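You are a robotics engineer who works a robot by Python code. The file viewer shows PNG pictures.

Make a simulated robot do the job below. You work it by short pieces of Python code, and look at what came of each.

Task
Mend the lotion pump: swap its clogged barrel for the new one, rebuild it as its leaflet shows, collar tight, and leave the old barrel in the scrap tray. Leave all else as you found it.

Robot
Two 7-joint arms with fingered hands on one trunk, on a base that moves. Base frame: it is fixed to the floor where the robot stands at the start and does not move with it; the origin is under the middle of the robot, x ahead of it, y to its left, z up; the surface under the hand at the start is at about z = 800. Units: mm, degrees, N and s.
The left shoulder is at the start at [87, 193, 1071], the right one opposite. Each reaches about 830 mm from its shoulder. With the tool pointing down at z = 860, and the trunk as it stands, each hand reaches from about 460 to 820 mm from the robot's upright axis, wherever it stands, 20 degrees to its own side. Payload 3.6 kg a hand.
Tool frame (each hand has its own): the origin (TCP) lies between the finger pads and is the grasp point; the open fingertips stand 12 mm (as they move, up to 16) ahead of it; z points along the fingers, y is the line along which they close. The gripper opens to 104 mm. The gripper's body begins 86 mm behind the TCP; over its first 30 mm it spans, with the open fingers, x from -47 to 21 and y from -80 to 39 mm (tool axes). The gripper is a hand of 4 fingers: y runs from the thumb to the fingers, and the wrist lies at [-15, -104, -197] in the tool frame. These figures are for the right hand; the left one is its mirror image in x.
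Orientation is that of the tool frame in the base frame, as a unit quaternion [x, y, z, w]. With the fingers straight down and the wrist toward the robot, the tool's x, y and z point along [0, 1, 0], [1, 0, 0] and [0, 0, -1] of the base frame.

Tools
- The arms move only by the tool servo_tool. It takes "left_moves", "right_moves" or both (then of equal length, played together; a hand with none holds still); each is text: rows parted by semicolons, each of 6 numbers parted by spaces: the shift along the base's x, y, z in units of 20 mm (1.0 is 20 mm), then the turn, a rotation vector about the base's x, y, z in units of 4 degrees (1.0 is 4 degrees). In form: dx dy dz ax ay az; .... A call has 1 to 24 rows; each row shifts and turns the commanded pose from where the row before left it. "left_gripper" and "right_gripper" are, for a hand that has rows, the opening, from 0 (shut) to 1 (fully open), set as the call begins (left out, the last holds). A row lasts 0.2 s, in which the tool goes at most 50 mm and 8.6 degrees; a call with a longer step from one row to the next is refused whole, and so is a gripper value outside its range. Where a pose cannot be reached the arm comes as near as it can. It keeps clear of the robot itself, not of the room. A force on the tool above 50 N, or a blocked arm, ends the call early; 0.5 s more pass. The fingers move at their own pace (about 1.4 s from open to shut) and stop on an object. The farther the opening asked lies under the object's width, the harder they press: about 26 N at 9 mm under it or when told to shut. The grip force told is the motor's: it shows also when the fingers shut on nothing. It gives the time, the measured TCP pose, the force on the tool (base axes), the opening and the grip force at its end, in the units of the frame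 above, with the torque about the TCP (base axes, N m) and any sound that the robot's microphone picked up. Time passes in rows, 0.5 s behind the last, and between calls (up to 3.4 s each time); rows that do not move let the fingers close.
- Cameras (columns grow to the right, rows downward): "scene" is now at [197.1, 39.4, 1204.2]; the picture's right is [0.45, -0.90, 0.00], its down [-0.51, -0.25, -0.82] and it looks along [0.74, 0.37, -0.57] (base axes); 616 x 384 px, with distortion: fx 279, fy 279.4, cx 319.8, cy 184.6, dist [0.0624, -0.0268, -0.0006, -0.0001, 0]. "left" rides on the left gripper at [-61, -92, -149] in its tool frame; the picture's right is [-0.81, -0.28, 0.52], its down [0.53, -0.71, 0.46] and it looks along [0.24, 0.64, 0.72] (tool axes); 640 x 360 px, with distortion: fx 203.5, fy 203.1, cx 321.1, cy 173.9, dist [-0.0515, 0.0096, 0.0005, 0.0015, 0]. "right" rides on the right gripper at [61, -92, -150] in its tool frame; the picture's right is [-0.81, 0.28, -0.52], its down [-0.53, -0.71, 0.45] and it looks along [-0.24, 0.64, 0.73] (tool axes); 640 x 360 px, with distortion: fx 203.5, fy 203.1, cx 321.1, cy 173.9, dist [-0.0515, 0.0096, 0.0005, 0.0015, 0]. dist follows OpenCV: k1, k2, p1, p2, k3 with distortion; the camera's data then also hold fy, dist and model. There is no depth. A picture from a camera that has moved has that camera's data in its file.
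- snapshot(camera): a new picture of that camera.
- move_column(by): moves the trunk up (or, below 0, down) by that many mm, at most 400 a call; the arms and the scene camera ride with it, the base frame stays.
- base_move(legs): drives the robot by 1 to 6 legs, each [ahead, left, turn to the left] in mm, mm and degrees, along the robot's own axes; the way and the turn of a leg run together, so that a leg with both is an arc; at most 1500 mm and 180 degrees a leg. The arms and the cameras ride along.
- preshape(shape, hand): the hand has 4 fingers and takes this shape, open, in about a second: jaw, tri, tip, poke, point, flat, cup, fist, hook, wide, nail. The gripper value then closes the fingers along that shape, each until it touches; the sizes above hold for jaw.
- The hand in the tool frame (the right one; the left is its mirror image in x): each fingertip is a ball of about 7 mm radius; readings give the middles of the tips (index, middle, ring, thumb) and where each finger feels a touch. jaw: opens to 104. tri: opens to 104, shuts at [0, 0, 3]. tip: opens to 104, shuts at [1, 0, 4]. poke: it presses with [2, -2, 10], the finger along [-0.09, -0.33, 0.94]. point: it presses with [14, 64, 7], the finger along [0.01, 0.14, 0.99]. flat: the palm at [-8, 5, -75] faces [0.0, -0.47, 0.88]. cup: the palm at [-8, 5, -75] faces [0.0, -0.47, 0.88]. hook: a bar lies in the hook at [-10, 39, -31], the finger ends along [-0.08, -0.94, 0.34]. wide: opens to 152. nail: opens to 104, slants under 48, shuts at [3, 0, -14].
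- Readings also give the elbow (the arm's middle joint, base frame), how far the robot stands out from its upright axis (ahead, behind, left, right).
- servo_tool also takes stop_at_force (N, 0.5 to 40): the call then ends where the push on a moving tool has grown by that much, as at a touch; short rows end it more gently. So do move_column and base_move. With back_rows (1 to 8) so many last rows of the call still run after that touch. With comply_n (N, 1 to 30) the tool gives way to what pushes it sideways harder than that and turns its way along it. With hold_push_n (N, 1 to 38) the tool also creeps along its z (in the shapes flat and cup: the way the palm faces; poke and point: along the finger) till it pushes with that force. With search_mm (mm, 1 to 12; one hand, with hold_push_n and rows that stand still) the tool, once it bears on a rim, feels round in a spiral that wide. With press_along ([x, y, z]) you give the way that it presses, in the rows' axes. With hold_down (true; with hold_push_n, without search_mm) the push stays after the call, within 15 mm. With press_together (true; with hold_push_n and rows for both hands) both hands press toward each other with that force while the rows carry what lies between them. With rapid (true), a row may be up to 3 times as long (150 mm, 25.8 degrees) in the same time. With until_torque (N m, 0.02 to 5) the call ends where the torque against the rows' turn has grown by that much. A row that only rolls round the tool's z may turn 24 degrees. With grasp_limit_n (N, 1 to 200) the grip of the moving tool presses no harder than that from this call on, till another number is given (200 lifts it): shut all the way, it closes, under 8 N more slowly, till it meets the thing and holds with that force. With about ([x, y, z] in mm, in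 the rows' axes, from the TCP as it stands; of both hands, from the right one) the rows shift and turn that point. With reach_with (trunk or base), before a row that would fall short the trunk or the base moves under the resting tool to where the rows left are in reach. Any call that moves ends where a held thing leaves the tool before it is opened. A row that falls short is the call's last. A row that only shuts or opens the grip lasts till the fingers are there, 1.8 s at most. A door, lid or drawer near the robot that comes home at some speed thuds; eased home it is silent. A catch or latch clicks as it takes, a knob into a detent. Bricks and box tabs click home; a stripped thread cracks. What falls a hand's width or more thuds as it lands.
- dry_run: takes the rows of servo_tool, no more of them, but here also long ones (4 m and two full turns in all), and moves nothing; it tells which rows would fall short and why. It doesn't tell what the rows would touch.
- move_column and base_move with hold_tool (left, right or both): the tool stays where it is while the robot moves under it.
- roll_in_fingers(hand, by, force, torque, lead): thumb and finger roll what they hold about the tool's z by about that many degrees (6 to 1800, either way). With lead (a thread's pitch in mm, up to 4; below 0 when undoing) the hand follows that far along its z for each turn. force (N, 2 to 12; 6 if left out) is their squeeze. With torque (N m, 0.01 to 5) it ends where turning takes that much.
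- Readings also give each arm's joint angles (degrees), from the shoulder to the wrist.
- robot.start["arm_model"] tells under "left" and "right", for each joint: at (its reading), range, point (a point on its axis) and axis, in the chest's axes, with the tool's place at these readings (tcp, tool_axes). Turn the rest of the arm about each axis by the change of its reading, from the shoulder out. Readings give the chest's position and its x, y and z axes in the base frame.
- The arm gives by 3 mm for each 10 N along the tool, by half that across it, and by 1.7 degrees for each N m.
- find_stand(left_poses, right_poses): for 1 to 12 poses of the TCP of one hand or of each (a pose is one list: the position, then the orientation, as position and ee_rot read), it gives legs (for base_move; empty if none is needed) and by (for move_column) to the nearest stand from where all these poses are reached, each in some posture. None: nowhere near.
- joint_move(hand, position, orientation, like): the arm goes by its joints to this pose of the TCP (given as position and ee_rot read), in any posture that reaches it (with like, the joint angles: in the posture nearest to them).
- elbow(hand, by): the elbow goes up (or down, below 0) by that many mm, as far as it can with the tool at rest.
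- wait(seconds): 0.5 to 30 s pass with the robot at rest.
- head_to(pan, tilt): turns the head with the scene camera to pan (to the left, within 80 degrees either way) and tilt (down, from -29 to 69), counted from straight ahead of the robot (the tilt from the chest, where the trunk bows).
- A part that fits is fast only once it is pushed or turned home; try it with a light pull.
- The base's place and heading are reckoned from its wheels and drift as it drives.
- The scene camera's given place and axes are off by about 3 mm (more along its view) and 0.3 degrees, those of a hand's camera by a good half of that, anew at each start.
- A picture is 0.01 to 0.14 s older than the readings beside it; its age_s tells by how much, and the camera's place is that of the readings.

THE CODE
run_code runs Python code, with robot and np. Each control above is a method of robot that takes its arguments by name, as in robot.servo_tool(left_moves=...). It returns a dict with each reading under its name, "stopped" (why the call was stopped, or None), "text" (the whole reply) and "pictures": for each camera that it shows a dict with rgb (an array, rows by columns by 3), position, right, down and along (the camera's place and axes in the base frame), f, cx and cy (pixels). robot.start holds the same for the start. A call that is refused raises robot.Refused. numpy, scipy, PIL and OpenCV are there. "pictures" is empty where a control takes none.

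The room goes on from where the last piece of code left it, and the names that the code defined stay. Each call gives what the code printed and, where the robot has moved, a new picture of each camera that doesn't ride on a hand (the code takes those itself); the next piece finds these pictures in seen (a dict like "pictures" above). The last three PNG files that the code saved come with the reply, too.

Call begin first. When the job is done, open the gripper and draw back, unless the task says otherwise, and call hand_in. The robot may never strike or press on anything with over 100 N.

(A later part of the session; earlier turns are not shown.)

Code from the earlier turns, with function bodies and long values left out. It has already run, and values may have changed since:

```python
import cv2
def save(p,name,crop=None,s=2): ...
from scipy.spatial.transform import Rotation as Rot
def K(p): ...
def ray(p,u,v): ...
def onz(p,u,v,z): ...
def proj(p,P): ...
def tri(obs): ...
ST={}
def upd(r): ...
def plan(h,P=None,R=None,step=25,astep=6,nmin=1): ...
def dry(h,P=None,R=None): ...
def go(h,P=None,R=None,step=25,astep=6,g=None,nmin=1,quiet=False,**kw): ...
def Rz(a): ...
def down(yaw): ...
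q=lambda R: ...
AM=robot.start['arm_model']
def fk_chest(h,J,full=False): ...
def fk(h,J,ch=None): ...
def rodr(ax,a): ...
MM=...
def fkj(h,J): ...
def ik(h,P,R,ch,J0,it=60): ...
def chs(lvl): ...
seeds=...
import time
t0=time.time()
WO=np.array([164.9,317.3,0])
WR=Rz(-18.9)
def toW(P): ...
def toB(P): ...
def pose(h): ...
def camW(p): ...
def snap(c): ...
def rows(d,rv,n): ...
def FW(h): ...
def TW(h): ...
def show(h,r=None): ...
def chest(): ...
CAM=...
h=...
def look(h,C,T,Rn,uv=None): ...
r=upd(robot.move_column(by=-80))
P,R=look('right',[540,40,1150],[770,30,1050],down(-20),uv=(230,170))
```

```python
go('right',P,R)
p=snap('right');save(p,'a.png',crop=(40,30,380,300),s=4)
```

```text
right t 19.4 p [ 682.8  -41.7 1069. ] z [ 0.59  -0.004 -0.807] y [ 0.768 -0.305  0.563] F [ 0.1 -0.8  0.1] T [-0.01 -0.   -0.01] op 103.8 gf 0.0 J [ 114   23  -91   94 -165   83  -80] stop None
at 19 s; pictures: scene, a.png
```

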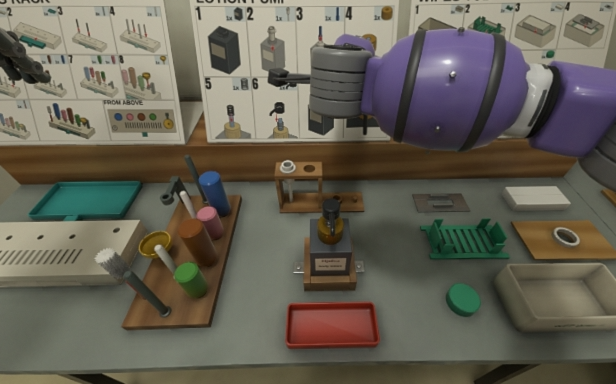

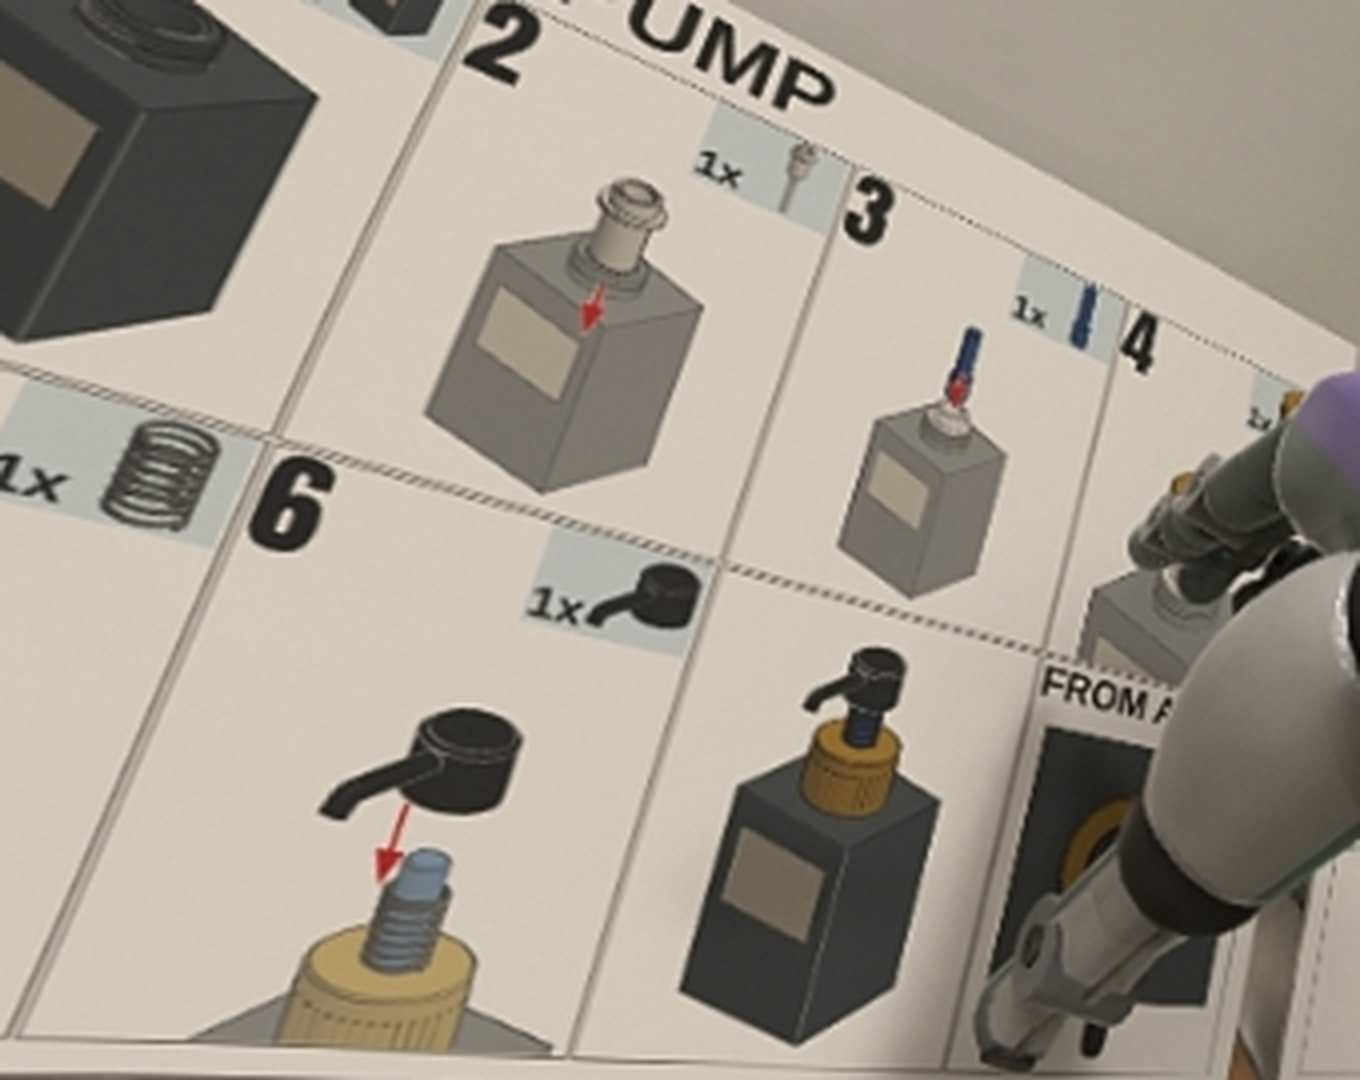

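```python
save(p,'a.png',crop=(0,0,400,360),s=3)
go('right',P+np.array([-10,-130,0]),R)
p=snap('right');save(p,'b.png',crop=(40,30,380,300),s=4)
rng=np.random.default_rng(0)
def iks(h,P,R,n=14,ch=None):
    out=[];rg=MM[h][5]
    for i in range(n):
        J0=ST[h+'_joint angles'] if i==0 else rng.uniform(rg[:,0]*0.7,rg[:,1]*0.7)
        J,e,m=ik(h,P,R,ch or chest(),J0,60)
        if e<2: out.append((round(m),np.round(J).astype(int),fk(h,J,ch)[2][3].round()))
    return sorted(out,key=lambda x:-x[0])
for yaw in [0,45,90]:
    print(yaw)
    for o in iks('right',[450,-20,1000],down(yaw)):print(o)
```

```text
right t 21.0 p [ 675.8 -179.3 1073. ] z [ 0.59   0.002 -0.807] y [ 0.767 -0.314  0.56 ] F [0.8 0.6 0.6] T [0.06 0.   0.03] op 103.8 gf 0.1 J [ 117   45  -95  105 -163   71  -81] stop None
0
(17, array([ 129,   29, -101,  127, -121,   85,  -79]), array([ 345., -320., 1245.]))
(17, array([ 128,   29, -101,  127, -121,   85,  -79]), array([ 345., -321., 1245.]))
(17, array([122,  30, -95, 127,  56, -90,  98]), array([ 348., -324., 1217.]))
(17, array([ 129,   29, -101,  127, -121,   85,  -79]), array([ 345., -320., 1245.]))
(17, array([ 129,   29, -101,  127, -121,   85,  -79]), array([ 345., -320., 1245.]))
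45
(20, array([ 119,   43,  -92,  124, -112,   60, -137]), array([ 312., -384., 1202.]))
(20, array([ 117,   43,  -90,  124, -113,   61, -138]), array([ 312., -384., 1194.]))
(20, array([ 99,  40, -69, 124,  63, -74,  35]), array([ 311., -374., 1126.]))
(20, array([107,  42, -78, 124,  65, -68,  38]), array([ 312., -381., 1157.]))
(20, array([ 98,  40, -68, 124,  63, -76,  35]), array([ 311., -373., 1119.]))
(20, array([ 93,  38, -62, 124,  61, -80,  32]), array([ 309., -365., 1098.]))
(20, array([100,  41, -71, 124,  64, -74,  36]), array([ 311., -376., 1130.]))
(20, array([104,  42, -75, 124,  65, -71,  37]), array([ 312., -379., 1144.]))
90
(37, array([100,  38, -67, 107,  97, -72, -26]), array([ 319., -364., 1126.]))
(37, array([ 97,  37, -64, 107,  95, -74, -26]), array([ 318., -360., 1116.]))
(37, array([ 98,  38, -65, 107,  96, -73, -26]), array([ 318., -362., 1119.]))
(19, array([106,  40, -76, 107, -79,  66, 153]), array([ 319., -370., 1152.]))
(19, array([107,  40, -77, 107, -79,  66, 153]), array([ 319., -371., 1155.]))
(1, array([-35, 146,  54, 107, -42,  36, 132]), array([ 312., -346., 1305.]))
(0, array([-35, 147,  53, 107, -41,  36, 131]), array([ 312., -344., 1308.]))
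at 21 s; pictures: scene, a.png, b.png
```

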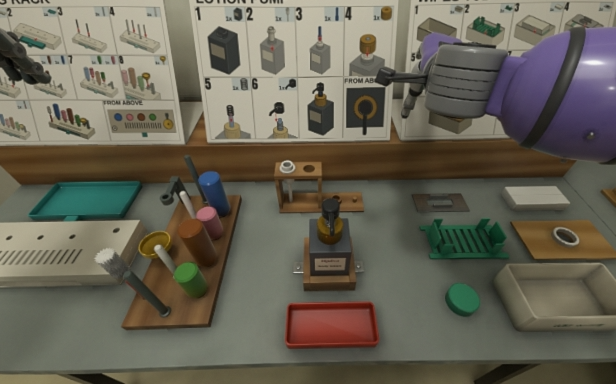

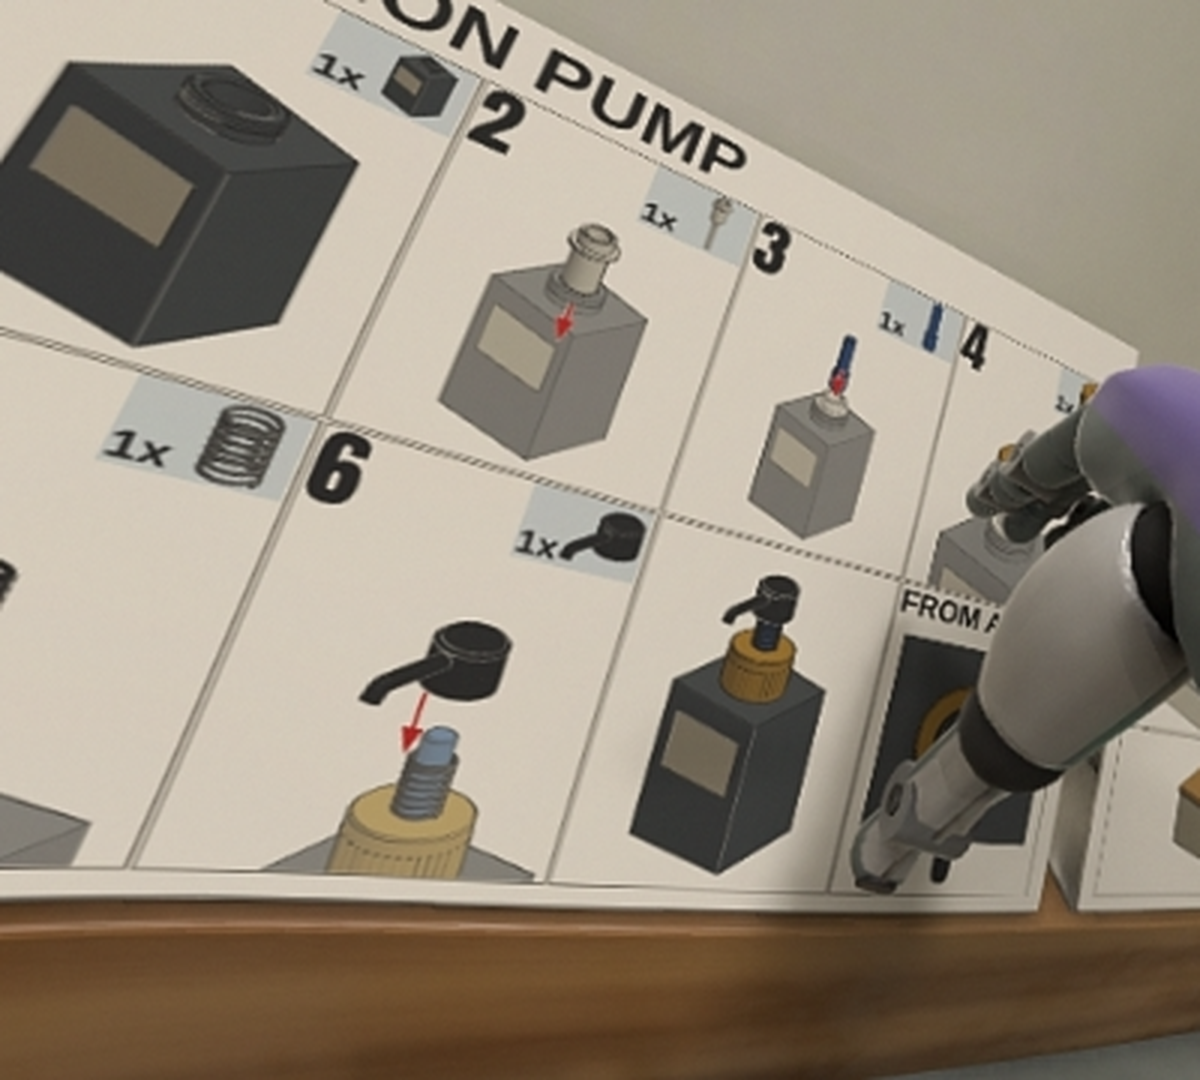

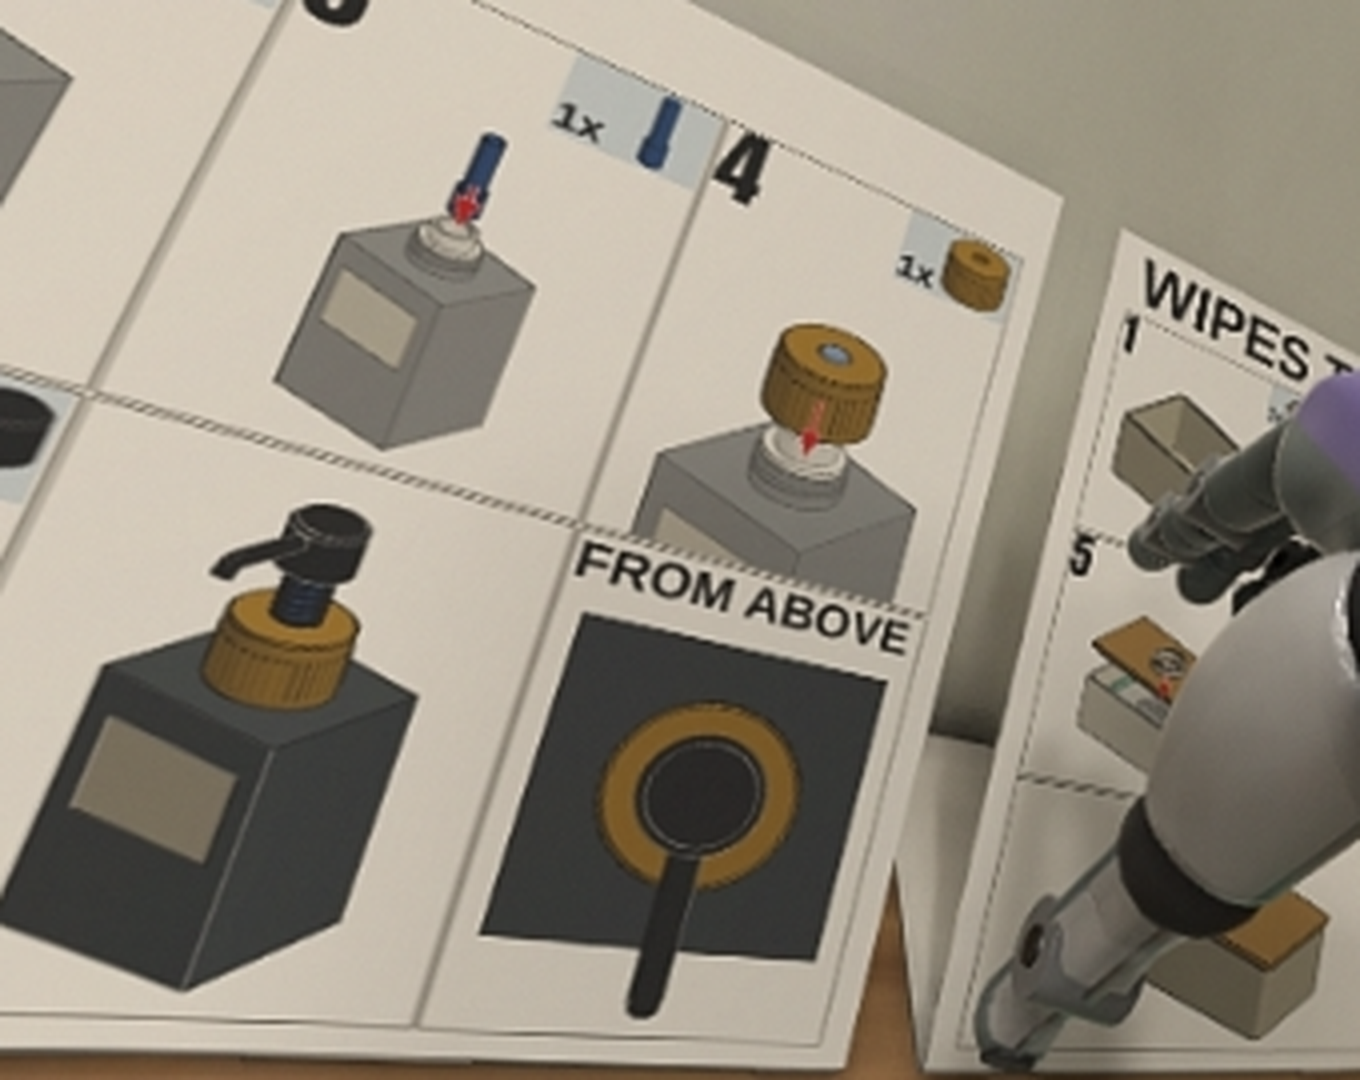

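```python
go('right',[500,-220,1170],down(10))
def jmove(h,P,R,like=None):
    a=dict(hand=h,position=list(toB(P)),orientation=list((WR*R).as_quat()))
    if like is not None:a['like']=[float(x) for x in like]
    r=upd(robot.joint_move(**a));show(h);return r
J,e,m=ik('right',[470,-180,1150],down(70),chest(),[100,38,-67,107,97,-72,-26]);print(J,e,m)
r=jmove('right',[470,-180,1150],down(70),J)
print(r['text'])
```

```text
right t 23.3 p [ 499.7 -221.2 1169.7] z [-0.001 -0.009 -1.   ] y [ 0.984  0.179 -0.002] F [-0.1  0.4  0.1] T [ 0.01 -0.02  0.01] op 103.9 gf 0.1 J [ 142   62  -87  112  -93   81 -138] stop None
[116.688  57.297 -59.759 101.581 111.116 -85.318 -20.874] 2.126885980700275e-13 29.68206633652052
right t 28.9 p [ 470.3 -180.1 1149.6] z [-0.002  0.    -1.   ] y [ 0.342  0.94  -0.001] F [-0.2 -1.3  0.1] T [-0.03 -0.02 -0.02] op 103.9 gf 0.0 J [114  56 -56 102 110 -87 -20] stop None
clock: 28.9
left_position: [713.6, 497.9, 1156.2]
left_ee_rot: [0.815, 0.58, 0.0, -0.001]
left_force: [-0.9, 0.0, 0.4]
left_ft_torque: [-0.01, -0.02, 0.01]
left_opening: 103.8
left_gripper_force: 0.2
left_shape: jaw
left_fingertips: [[-6.4, 57.8, 2.6], [10.5, 59.6, 3.6], [28.5, 59.5, -0.2], [0.0, -58.6, 2.9]]
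left_joint angles: [84.4, 64.2, -12.1, 114.0, 71.4, -108.7, 28.3]
left_elbow: [510.2, 693.4, 1136.9]
right_position: [551.5, -5.4, 1149.6]
right_ee_rot: [0.333, 0.943, 0.0, -0.001]
right_force: [-0.6, -1.2, 0.1]
right_ft_torque: [-0.03, -0.01, -0.02]
right_opening: 103.9
right_gripper_force: 0.0
right_shape: jaw
right_fingertips: [[6.0, 58.1, 2.5], [-11.0, 59.1, 4.5], [-27.8, 59.8, -0.3], [-0.1, -58.7, 2.0]]
right_joint angles: [114.5, 56.2, -56.0, 101.6, 109.7, -87.2, -19.9]
right_elbow: [266.1, -183.3, 1192.4]
trunk travel left (down, up): [-420.0, 116.0]
robot x, y, heading: [165.0, 317.4, -19.2]
stands out: [536.0, 260.0, 547.0, 514.0]
chest position: [212.0, 299.8, 1193.8]
chest axes: [[0.8437, -0.2929, -0.4499], [0.3279, 0.9447, 0.0], [0.425, -0.1475, 0.8931]]
head pan, tilt: [-0.1, 45.0]
at 29 s; pictures: scene
```

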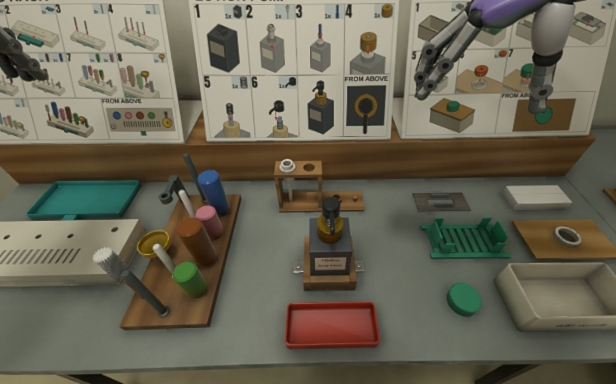

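```python
r=upd(robot.preshape(shape='tip',hand='right'));print(ST['right_fingertips'])
go('right',[500,-100,1010],down(75))
A1=snap('right');save(A1,'a.png')
go('right',[650,-90,980],down(75))
A2=snap('right');save(A2,'b.png')
```

```text
[[0.7, 58.2, 3.2], [-9.4, -3.1, -45.3], [-24.6, -8.6, -50.7], [-0.1, -58.7, 2.0]]
right t 31.7 p [ 502.1  -98.2 1008.9] z [-0.004 -0.002 -1.   ] y [ 0.26   0.966 -0.003] F [ 0.2 -0.6  1. ] T [ 0.02  0.01 -0.02] op 104.1 gf 0.0 J [100  47 -65 101  97 -71 -24] stop None
right t 33.6 p [649.7 -90.7 983. ] z [ 0.002  0.004 -1.   ] y [0.256 0.967 0.004] F [ 0.8  0.1 -0.5] T [ 0.02 -0.    0.  ] op 104.1 gf 0.2 J [105  21 -64  48  97 -76 -54] stop None
at 34 s; pictures: scene, a.png, b.png
```

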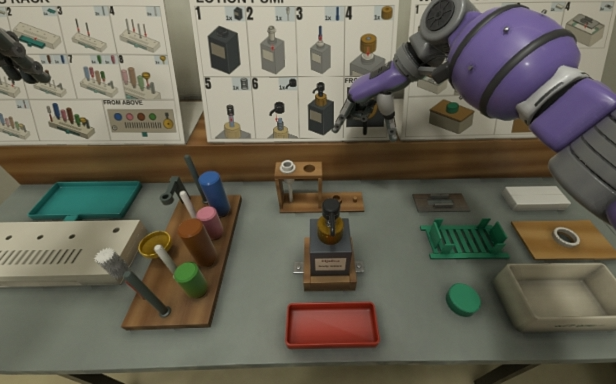

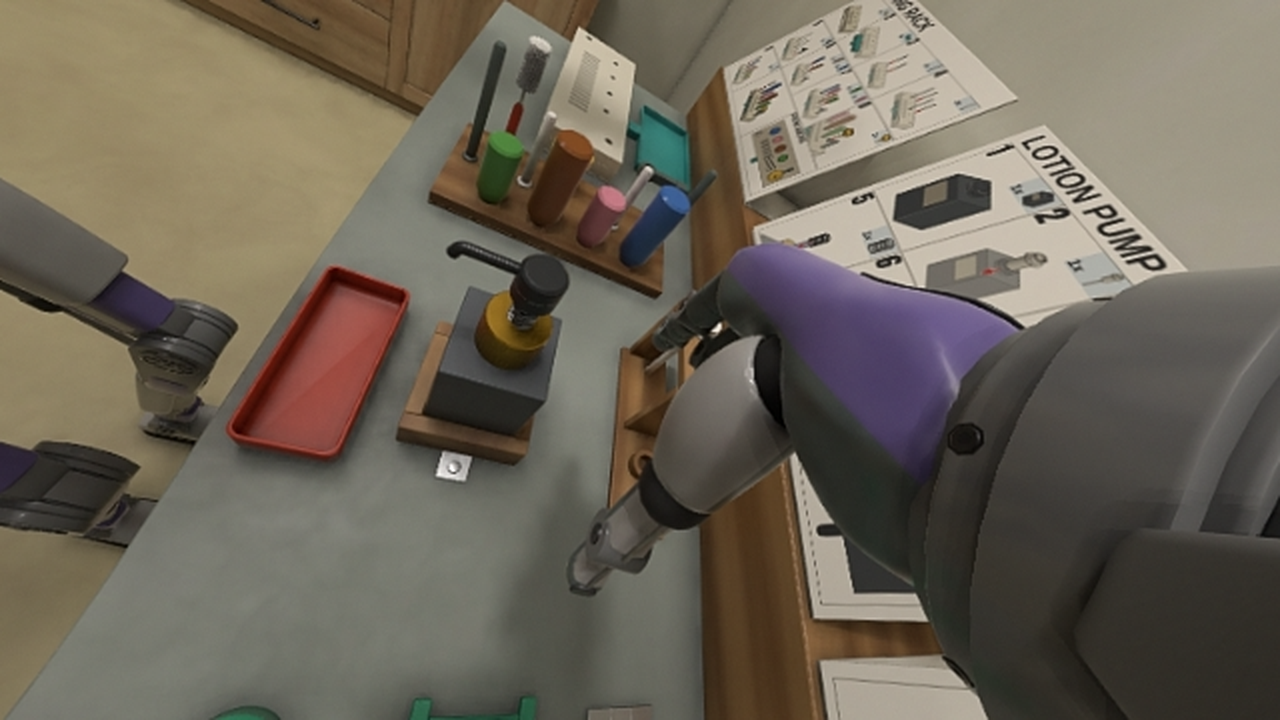

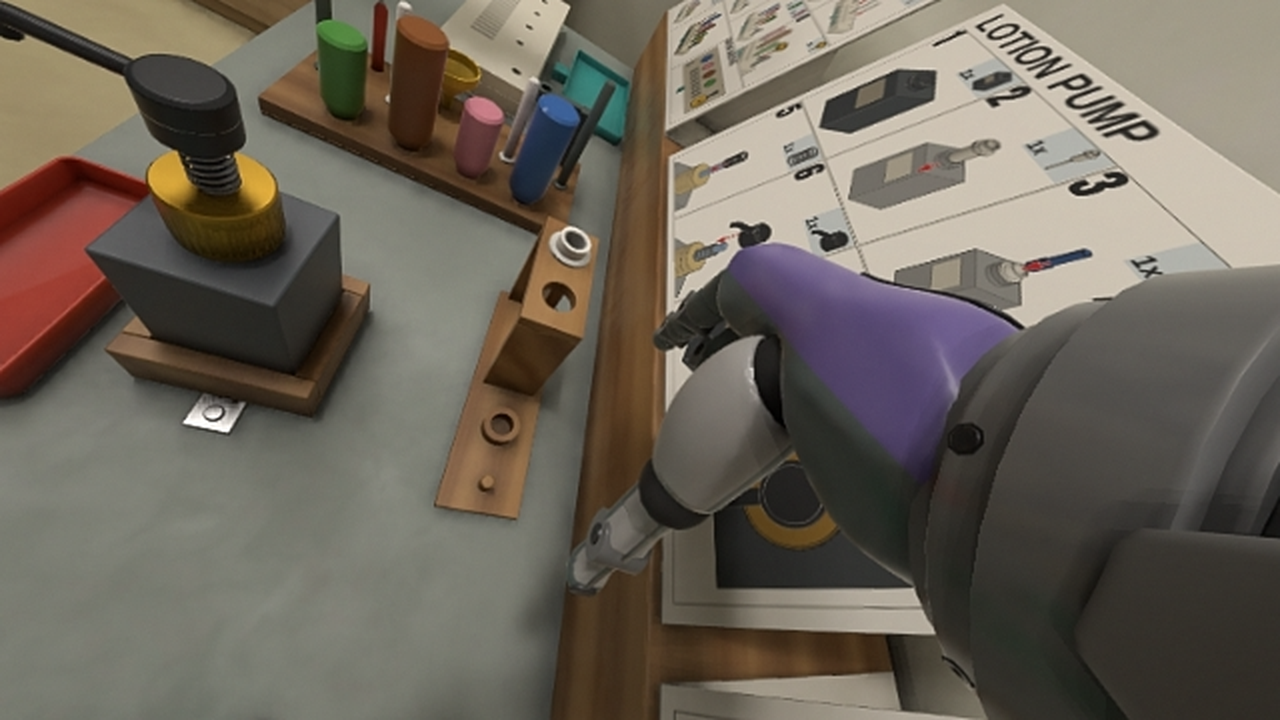

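```python
SC=snap('scene')
save(A1,'a.png',crop=(190,105,310,245),s=8)
save(A2,'b.png',crop=(0,0,200,220),s=5)
save(A2,'c.png',crop=(200,95,320,270),s=6)
print('head',tri([(A1,545/2,274/2),(A2,181/2,84/2)]))
```

```text
head (array([448.822, -22.595, 994.259]), [0.3, 0.3])
at 34 s; pictures: a.png, b.png, c.png
```

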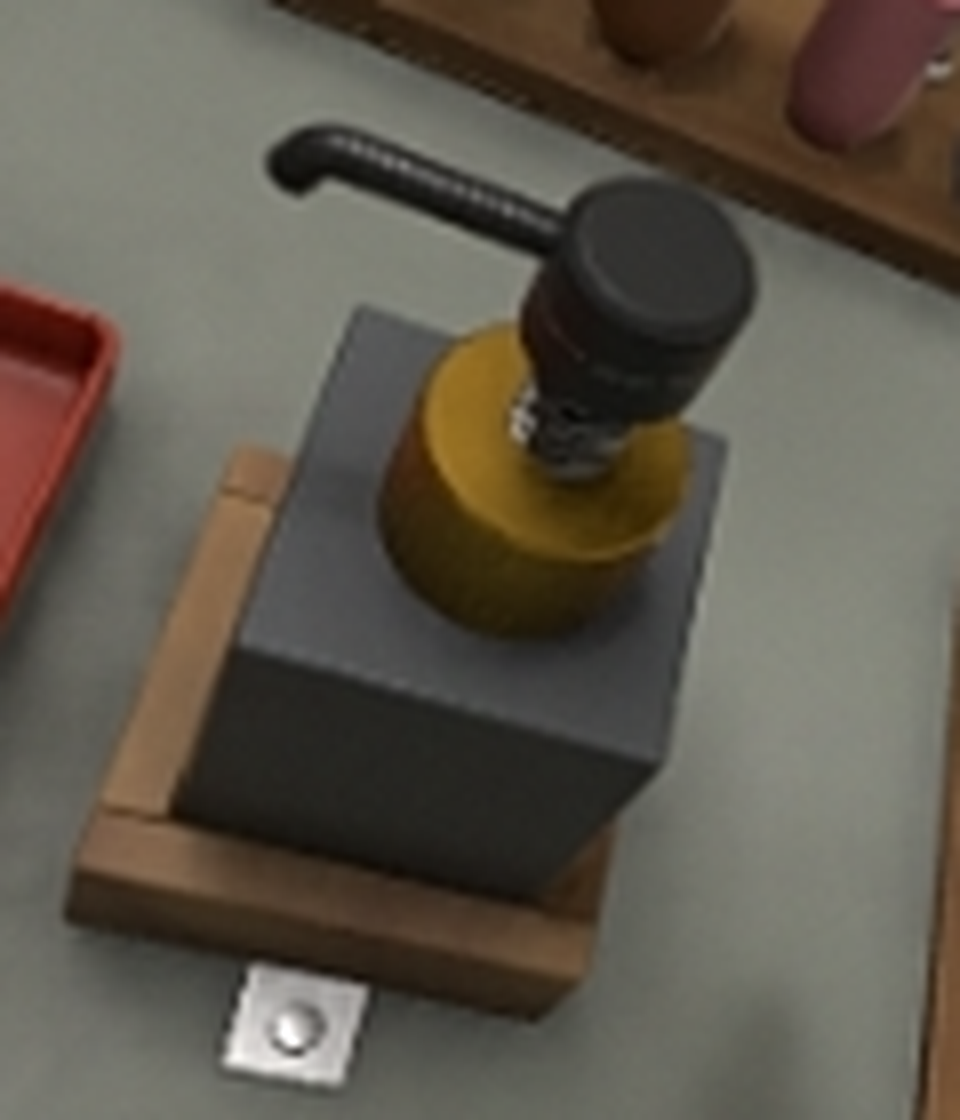

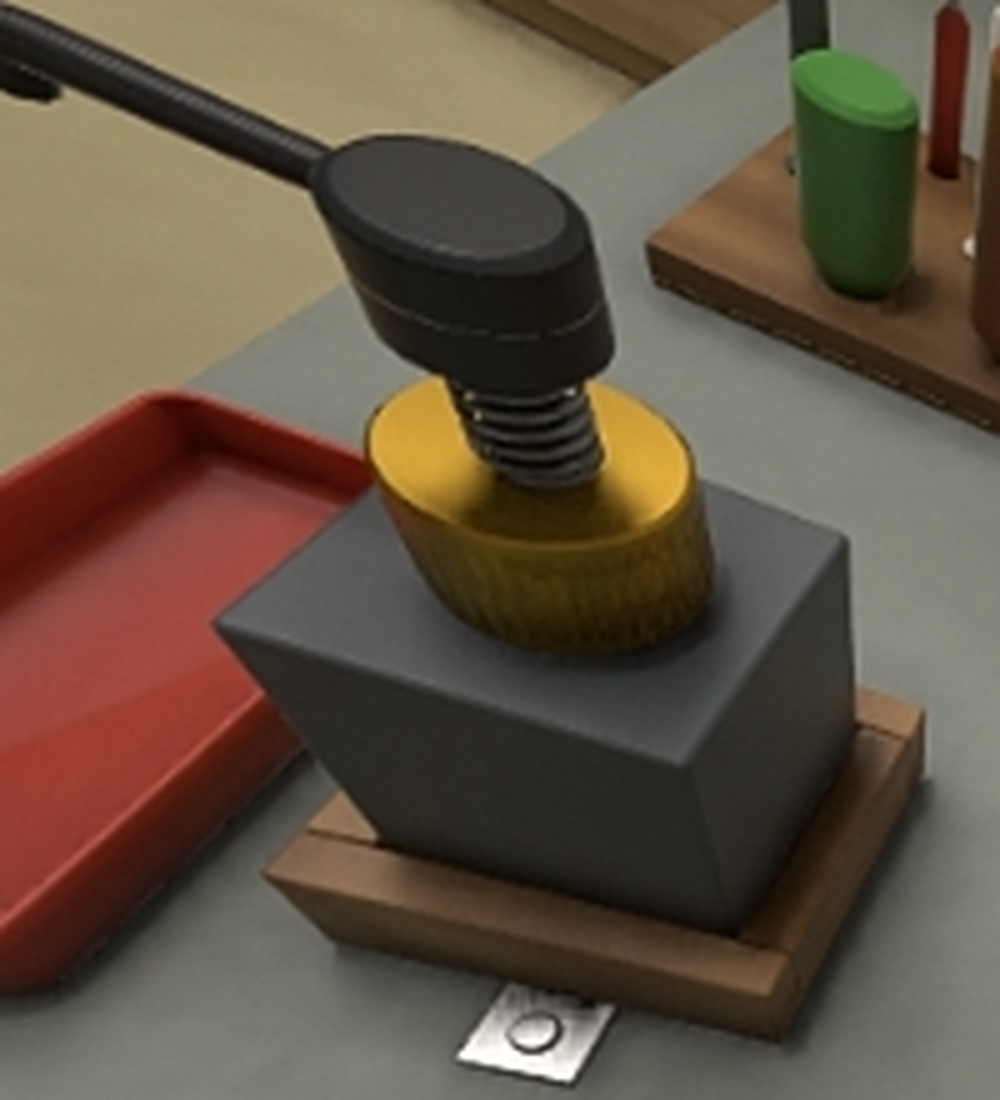

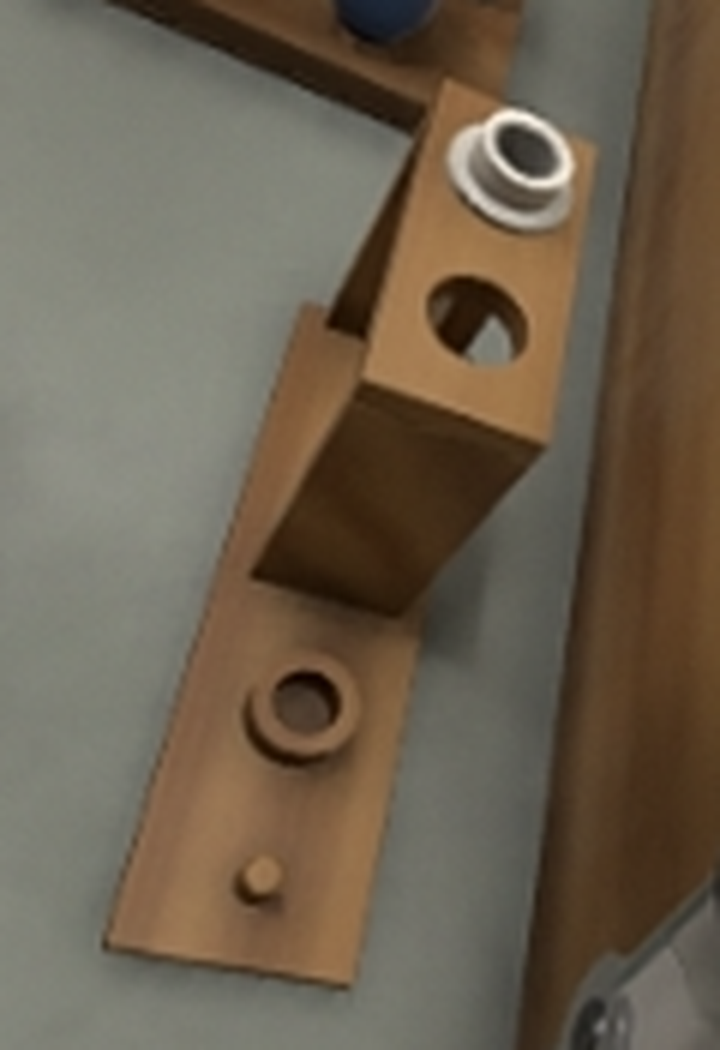

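```python
def cp(p,crop,s): return lambda X,Y:(p,crop[0]+X/s-0.5,crop[1]+Y/s-0.5)
a=cp(A1,(190,105),8);b=cp(A2,(0,0),5);c=cp(A2,(200,95),6)
print('head',tri([a(661,250),b(444,197)]))
print('collar',tri([a(556,440),b(530,455)]))
print('bot FR',tri([a(240,645),b(216,625)]))
print('bot BR',tri([a(660,762),b(688,765)]))
print('bot BL',tri([a(727,437),b(848,537)]))
print('cradle',tri([a(80,865),b(266,875)]),tri([a(585,975),b(770,995)]))
print('table',tri([a(68,918),b(335,942)]),tri([a(540,1018),b(782,1040)]))
print('screw',tri([a(296,1027),b(535,1032)]))
print('spout',onz(*a(300,140),985))
HAND={'idx':([1,60,3],9),'idx2':([4,62,-30],11),'kn':([-8,52,-65],20),'mid':([-11,60,3],9),'ring':([-28,60,0],9),'kn2':([-33,52,-65],18),'th':([0,-59,2],9),'th2':([0,-52,-35],15),'th3':([0,-35,-75],22),'palm':([-12,0,-95],36),'palm2':([-12,-45,-125],42),'wr':([-15,-104,-197],55),'cam':([61,-92,-150],32)}
OBS={'bottle':([405,-66,800],[492,22,915]),'pump':([390,-45,900],[472,0,998]),'stand':([598,-5,800],[644,85,928]),'base':([598,-105,800],[644,0,818]),'board':([330,135,800],[650,300,965]),'back':([705,-900,800],[900,900,930]),'leaf':([760,-900,900],[900,900,1200]),'table':([290,-900,700],[900,900,802]),'tray':([308,-97,800],[378,55,822]),'tub':([330,-700,800],[650,-190,885])}
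def clear(h,P,R,skip=(),k=4):
    out=[]
    for n,(q_,r_) in HAND.items():
        q_=np.array(q_,float)*([-1,1,1] if h=='left' else 1);X=P+R.apply(q_)
        for o,(lo,hi) in OBS.items():
            if o in skip:continue
            out.append((round(float(np.linalg.norm(X-np.clip(X,lo,hi))-r_)),n,o))
    return sorted(out)[:k]
for C in [[340,50,1010],[330,40,1030],[370,90,1020]]:
  for yaw in[-60,-30,0]:
    for uv in [(420,174),(470,174)]:
        P,R=look('left',C,[449,-22,955],down(yaw),uv)
        J,e,m=ik('left',P,R,chest(),ST['left_joint angles'])
        print(C,yaw,uv,P.round(),R.apply([0,0,1]).round(2),round(e),round(m),clear('left',P,R,k=2))
```

```text
head (array([447.862, -22.427, 995.809]), [0.2, 0.2])
collar (array([448.095, -23.288, 948.703]), [0.1, 0.1])
bot FR (array([416.336, -56.175, 917.404]), [0.1, 0.1])
bot BR (array([482.755, -53.719, 915.34 ]), [0.2, 0.2])
bot BL (array([482.   ,  12.843, 916.994]), [0.1, 0.1])
cradle (array([403.32 , -69.289, 840.787]), [0.2, 0.2]) (array([496.295, -66.508, 838.684]), [0.3, 0.3])
table (array([402.999, -68.855, 805.586]), [0.6, 0.6]) (array([496.452, -66.962, 806.466]), [0.1, 0.1])
screw (array([449.001, -80.414, 809.865]), [0.1, 0.1])
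spout [402.154 -18.69  985.   ]
[340, 50, 1010] -60 (420, 174) [521.  22. 980.] [ 0.68 -0.15 -0.72] 0 14 [(33, 'th3', 'pump'), (34, 'th', 'bottle')]
[340, 50, 1010] -60 (470, 174) [ 526.   42. 1004.] [ 0.78 -0.1  -0.62] 0 12 [(37, 'wr', 'board'), (40, 'cam', 'pump')]
[340, 50, 1010] -30 (420, 174) [516.  35. 951.] [ 0.57 -0.28 -0.77] 0 15 [(17, 'wr', 'board'), (21, 'th', 'bottle')]
[340, 50, 1010] -30 (470, 174) [519.  64. 964.] [ 0.66 -0.2  -0.72] 0 13 [(15, 'wr', 'board'), (22, 'palm2', 'board')]
[340, 50, 1010] 0 (420, 174) [503.  39. 922.] [ 0.47 -0.43 -0.77] 0 16 [(-6, 'wr', 'board'), (-2, 'palm2', 'board')]
[340, 50, 1010] 0 (470, 174) [504.  70. 925.] [ 0.55 -0.33 -0.76] 0 13 [(-10, 'palm2', 'board'), (-2, 'wr', 'board')]
[330, 40, 1030] -60 (420, 174) [511.  27. 988.] [ 0.65 -0.01 -0.76] 0 10 [(36, 'th3', 'pump'), (41, 'palm', 'pump')]
[330, 40, 1030] -60 (470, 174) [ 515.   43. 1016.] [ 0.76  0.03 -0.65] 0 8 [(47, 'cam', 'pump'), (51, 'th', 'board')]
[330, 40, 1030] -30 (420, 174) [502.  45. 960.] [ 0.53 -0.15 -0.83] 0 10 [(34, 'th', 'bottle'), (45, 'th3', 'pump')]
[330, 40, 1030] -30 (470, 174) [506.  71. 978.] [ 0.63 -0.06 -0.77] 0 8 [(37, 'th2', 'board'), (43, 'th', 'board')]
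[330, 40, 1030] 0 (420, 174) [487.  51. 932.] [ 0.45 -0.31 -0.84] 0 10 [(16, 'palm2', 'board'), (20, 'th', 'bottle')]
[330, 40, 1030] 0 (470, 174) [487.  82. 939.] [ 0.53 -0.2  -0.83] 0 7 [(9, 'ring', 'board'), (14, 'palm2', 'board')]
[370, 90, 1020] -60 (420, 174) [528.  11. 963.] [ 0.45 -0.41 -0.79] 0 25 [(19, 'th', 'bottle'), (37, 'palm2', 'board')]
[370, 90, 1020] -60 (470, 174) [542.  33. 980.] [ 0.57 -0.38 -0.73] 0 22 [(33, 'wr', 'board'), (37, 'palm2', 'board')]
[370, 90, 1020] -30 (420, 174) [520.  22. 934.] [ 0.3  -0.51 -0.8 ] 0 26 [(6, 'palm2', 'board'), (13, 'wr', 'board')]
[370, 90, 1020] -30 (470, 174) [533.  50. 940.] [ 0.42 -0.46 -0.78] 0 23 [(3, 'palm2', 'board'), (12, 'wr', 'board')]
[370, 90, 1020] 0 (420, 174) [502.  25. 907.] [ 0.17 -0.63 -0.76] 0 26 [(-22, 'palm2', 'board'), (-10, 'wr', 'board')]
[370, 90, 1020] 0 (470, 174) [511.  55. 904.] [ 0.28 -0.56 -0.78] 0 22 [(-27, 'palm2', 'board'), (-18, 'palm', 'board')]
at 34 s; pictures: none, as the robot has not moved
```

```python
def hh(Pl,Rl,Pr,Rr):
    out=[]
    for n,(q_,r_) in HAND.items():
        X=Pl+Rl.apply(np.array(q_,float)*[-1,1,1])
        for n2,(q2,r2) in HAND.items(): out.append((round(float(np.linalg.norm(X-Pr-Rr.apply(q2))-r_-r2)),n,n2))
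    return sorted(out)[:2]
for C in [[330,80,1020],[350,110,1020],[310,60,1020]]:
  for yaw in[-80,-60,-40]:
    for uv in [(470,174),(520,174),(500,230)]:
        P,R=look('left',C,[449,-22,955],down(yaw),uv)
        J,e,m=ik('left',P,R,chest(),ST['left_joint angles'])
        print(C,yaw,uv,P.round(),R.apply([0,0,1]).round(2),round(e),round(m),clear('left',P,R,k=1),hh(P,R,np.array([448,-22,960]),down(90))[0])
```

```text
[330, 80, 1020] -80 (470, 174) [ 510.   35. 1031.] [ 0.82 -0.18 -0.55] 0 9 [(47, 'cam', 'board')] (9, 'th3', 'kn')
[330, 80, 1020] -80 (520, 174) [ 510.   49. 1053.] [ 0.88 -0.15 -0.44] 0 7 [(47, 'cam', 'board')] (22, 'th2', 'kn')
[330, 80, 1020] -80 (500, 230) [ 494.    6. 1065.] [ 0.85 -0.36 -0.38] 0 10 [(44, 'th', 'pump')] (-9, 'th', 'kn2')
[330, 80, 1020] -60 (470, 174) [ 514.   56. 1006.] [ 0.73 -0.22 -0.64] 0 10 [(38, 'th2', 'board')] (16, 'palm', 'kn')
[330, 80, 1020] -60 (520, 174) [ 516.   76. 1021.] [ 0.8  -0.16 -0.57] 0 8 [(29, 'th', 'board')] (32, 'th3', 'kn')
[330, 80, 1020] -60 (500, 230) [ 509.   36. 1044.] [ 0.81 -0.36 -0.47] 0 11 [(32, 'wr', 'board')] (9, 'th2', 'kn')
[330, 80, 1020] -40 (470, 174) [511.  70. 979.] [ 0.65 -0.28 -0.71] 0 11 [(26, 'wr', 'board')] (24, 'palm', 'kn')
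[330, 80, 1020] -40 (520, 174) [513.  93. 988.] [ 0.72 -0.21 -0.67] 0 9 [(13, 'th2', 'board')] (42, 'palm', 'kn')
[330, 80, 1020] -40 (500, 230) [ 515.   61. 1015.] [ 0.76 -0.37 -0.54] 0 12 [(14, 'wr', 'board')] (18, 'th', 'ring')
[350, 110, 1020] -80 (470, 174) [ 522.   40. 1018.] [ 0.71 -0.37 -0.6 ] 0 16 [(29, 'cam', 'board')] (19, 'th3', 'kn')
[350, 110, 1020] -80 (520, 174) [ 528.   58. 1036.] [ 0.79 -0.34 -0.52] 0 15 [(29, 'cam', 'board')] (33, 'th3', 'kn')
[350, 110, 1020] -80 (500, 230) [ 508.   20. 1055.] [ 0.73 -0.53 -0.42] 0 18 [(29, 'cam', 'board')] (4, 'th2', 'kn2')
[350, 110, 1020] -60 (470, 174) [525.  56. 991.] [ 0.61 -0.4  -0.68] 0 18 [(28, 'th2', 'board')] (26, 'palm', 'kn')
[350, 110, 1020] -60 (520, 174) [ 532.   77. 1002.] [ 0.7  -0.35 -0.63] 0 16 [(18, 'th2', 'board')] (44, 'palm', 'kn')
[350, 110, 1020] -60 (500, 230) [ 523.   44. 1029.] [ 0.68 -0.53 -0.5 ] 0 19 [(19, 'wr', 'board')] (23, 'th2', 'kn2')
[350, 110, 1020] -40 (470, 174) [522.  66. 964.] [ 0.52 -0.45 -0.73] 0 18 [(15, 'wr', 'board')] (36, 'palm', 'kn')
[350, 110, 1020] -40 (520, 174) [528.  90. 969.] [ 0.6  -0.39 -0.7 ] 0 16 [(7, 'th2', 'board')] (51, 'th2', 'ring')
[350, 110, 1020] -40 (500, 230) [528.  63. 998.] [ 0.62 -0.55 -0.56] 0 19 [(1, 'wr', 'board')] (22, 'th', 'ring')
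[310, 60, 1020] -80 (470, 174) [ 492.   34. 1044.] [ 0.88 -0.02 -0.48] 0 3 [(63, 'th', 'board')] (2, 'idx2', 'palm')
[310, 60, 1020] -80 (520, 174) [ 489.   44. 1068.] [ 0.93 -0.   -0.36] 0 2 [(64, 'cam', 'board')] (19, 'th2', 'kn')
[310, 60, 1020] -80 (500, 230) [ 477.   -3. 1073.] [ 0.92 -0.22 -0.33] 0 4 [(45, 'th', 'pump')] (-12, 'th', 'kn2')
[310, 60, 1020] -60 (470, 174) [ 496.   59. 1020.] [ 0.8  -0.06 -0.59] 0 4 [(40, 'th', 'board')] (22, 'idx2', 'palm')
[310, 60, 1020] -60 (520, 174) [ 494.   76. 1039.] [ 0.86 -0.01 -0.51] 0 2 [(34, 'th', 'board')] (35, 'th2', 'kn')
[310, 60, 1020] -60 (500, 230) [ 490.   33. 1057.] [ 0.88 -0.21 -0.42] 0 5 [(47, 'wr', 'board')] (3, 'th2', 'kn')
[310, 60, 1020] -40 (470, 174) [493.  76. 994.] [ 0.73 -0.12 -0.68] 0 5 [(29, 'th2', 'board')] (24, 'idx2', 'kn2')
[310, 60, 1020] -40 (520, 174) [ 491.   98. 1006.] [ 0.78 -0.05 -0.62] 0 3 [(19, 'th', 'board')] (43, 'th2', 'idx2')
[310, 60, 1020] -40 (500, 230) [ 495.   62. 1032.] [ 0.84 -0.22 -0.5 ] 0 6 [(32, 'wr', 'board')] (19, 'th2', 'idx2')
at 34 s; pictures: none, as the robot has not moved
```

```python
HQ=np.array([v[0] for v in HAND.values()],float);HR=np.array([v[1] for v in HAND.values()],float)
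def hpts(h,P,R): return P+R.apply(HQ*([-1,1,1] if h=='left' else 1))
OL=np.array([v[0] for v in OBS.values()],float);OH=np.array([v[1] for v in OBS.values()],float)
def clr(h,P,R):
    X=hpts(h,P,R)[:,None,:];return (np.linalg.norm(X-np.clip(X,OL,OH),axis=2)-HR[:,None]).min()
def hhc(Pl,Rl,L):
    X=hpts('left',Pl,Rl)
    return min((np.linalg.norm(X[:,None]-hpts('right',np.array(p,float),r)[None],axis=2)-HR[:,None]-HR[None]).min() for p,r in L)
RL=[([448,-22,z],down(y)) for z in(930,990,1060) for y in(60,90)]
T=np.array([448,-22,960.]);res=[]
for i in range(6000):
    az=np.radians(rng.uniform(110,175));el=np.radians(rng.uniform(8,28));d=rng.uniform(140,260)
    C=T+d*np.array([np.cos(az)*np.cos(el),np.sin(az)*np.cos(el),np.sin(el)])
    yaw=rng.uniform(-110,-20);uv=(rng.uniform(430,550),rng.uniform(100,260))
    P,R=look('left',C,T,down(yaw),uv)
    if clr('left',P,R)>40 and hhc(P,R,RL)>35: res.append((d,C,yaw,uv,P,R,np.degrees(az),np.degrees(el)))
res.sort(key=lambda x:x[0]);n=0
for d,C,yaw,uv,P,R,az,el in res[:80]:
    J,e,m=ik('left',P,R,chest(),ST['left_joint angles'])
    if e<1 and m>8:
        print(round(d),C.round(),round(yaw),np.round(uv),P.round(),round(az),round(el),round(m),J.round());n+=1
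        if n>8:break
```

```text
253 [ 361.  186. 1074.] -93 [540. 146.] [ 530.  110. 1071.] 113 27 17 [ 48.  53. -20. 127.  61. -27. -18.]
256 [ 318.  181. 1045.] -69 [540. 240.] [ 487.  111. 1078.] 123 19 13 [ 28.  54. -14. 131.  63.  -2. -14.]
at 34 s; pictures: none, as the robot has not moved
```

```python
PL,RLo=look('left',[335,180,1058],T,down(-80),(535,190))
print(PL,clear('left',PL,RLo),hhc(PL,RLo,RL))
r=upd(robot.preshape(shape='fist',hand='left'))
dry('left',PL+[0,0,40],RLo)
go('left',PL+[0,0,40],RLo)
go('left',PL,RLo)
B1=snap('left');save(B1,'a.png');save(B1,'b.png',crop=(440,90,640,300),s=5)
```

```text
[ 506.321  109.152 1069.938] [(46, 'th', 'board'), (62, 'cam', 'board'), (65, 'th2', 'board'), (71, 'wr', 'board')] 34.177611761915614
every row is in reach
left fingertips at the last pose, as now bent (base frame): [[648.0, 292.0, 1131.0], [659.0, 300.0, 1135.0], [670.0, 312.0, 1138.0], [654.0, 247.0, 1134.0]]
left t 38.3 p [ 507.1  106.9 1109.5] z [ 0.712 -0.474 -0.518] y [ 0.271 -0.496  0.825] F [-0.6 -0.5 -0.3] T [0.01 0.01 0.03] op 96.1 gf 0.1 J [ 41  47 -10 133  59 -28 -11] stop None
left t 39.0 p [ 509.   111.7 1069.9] z [ 0.716 -0.456 -0.529] y [ 0.288 -0.498  0.818] F [ 1.  -0.9  1. ] T [-0.02 -0.01  0.01] op 96.1 gf 0.0 J [ 35  48 -12 131  59 -21 -15] stop None
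at 39 s; pictures: scene, a.png, b.png
```

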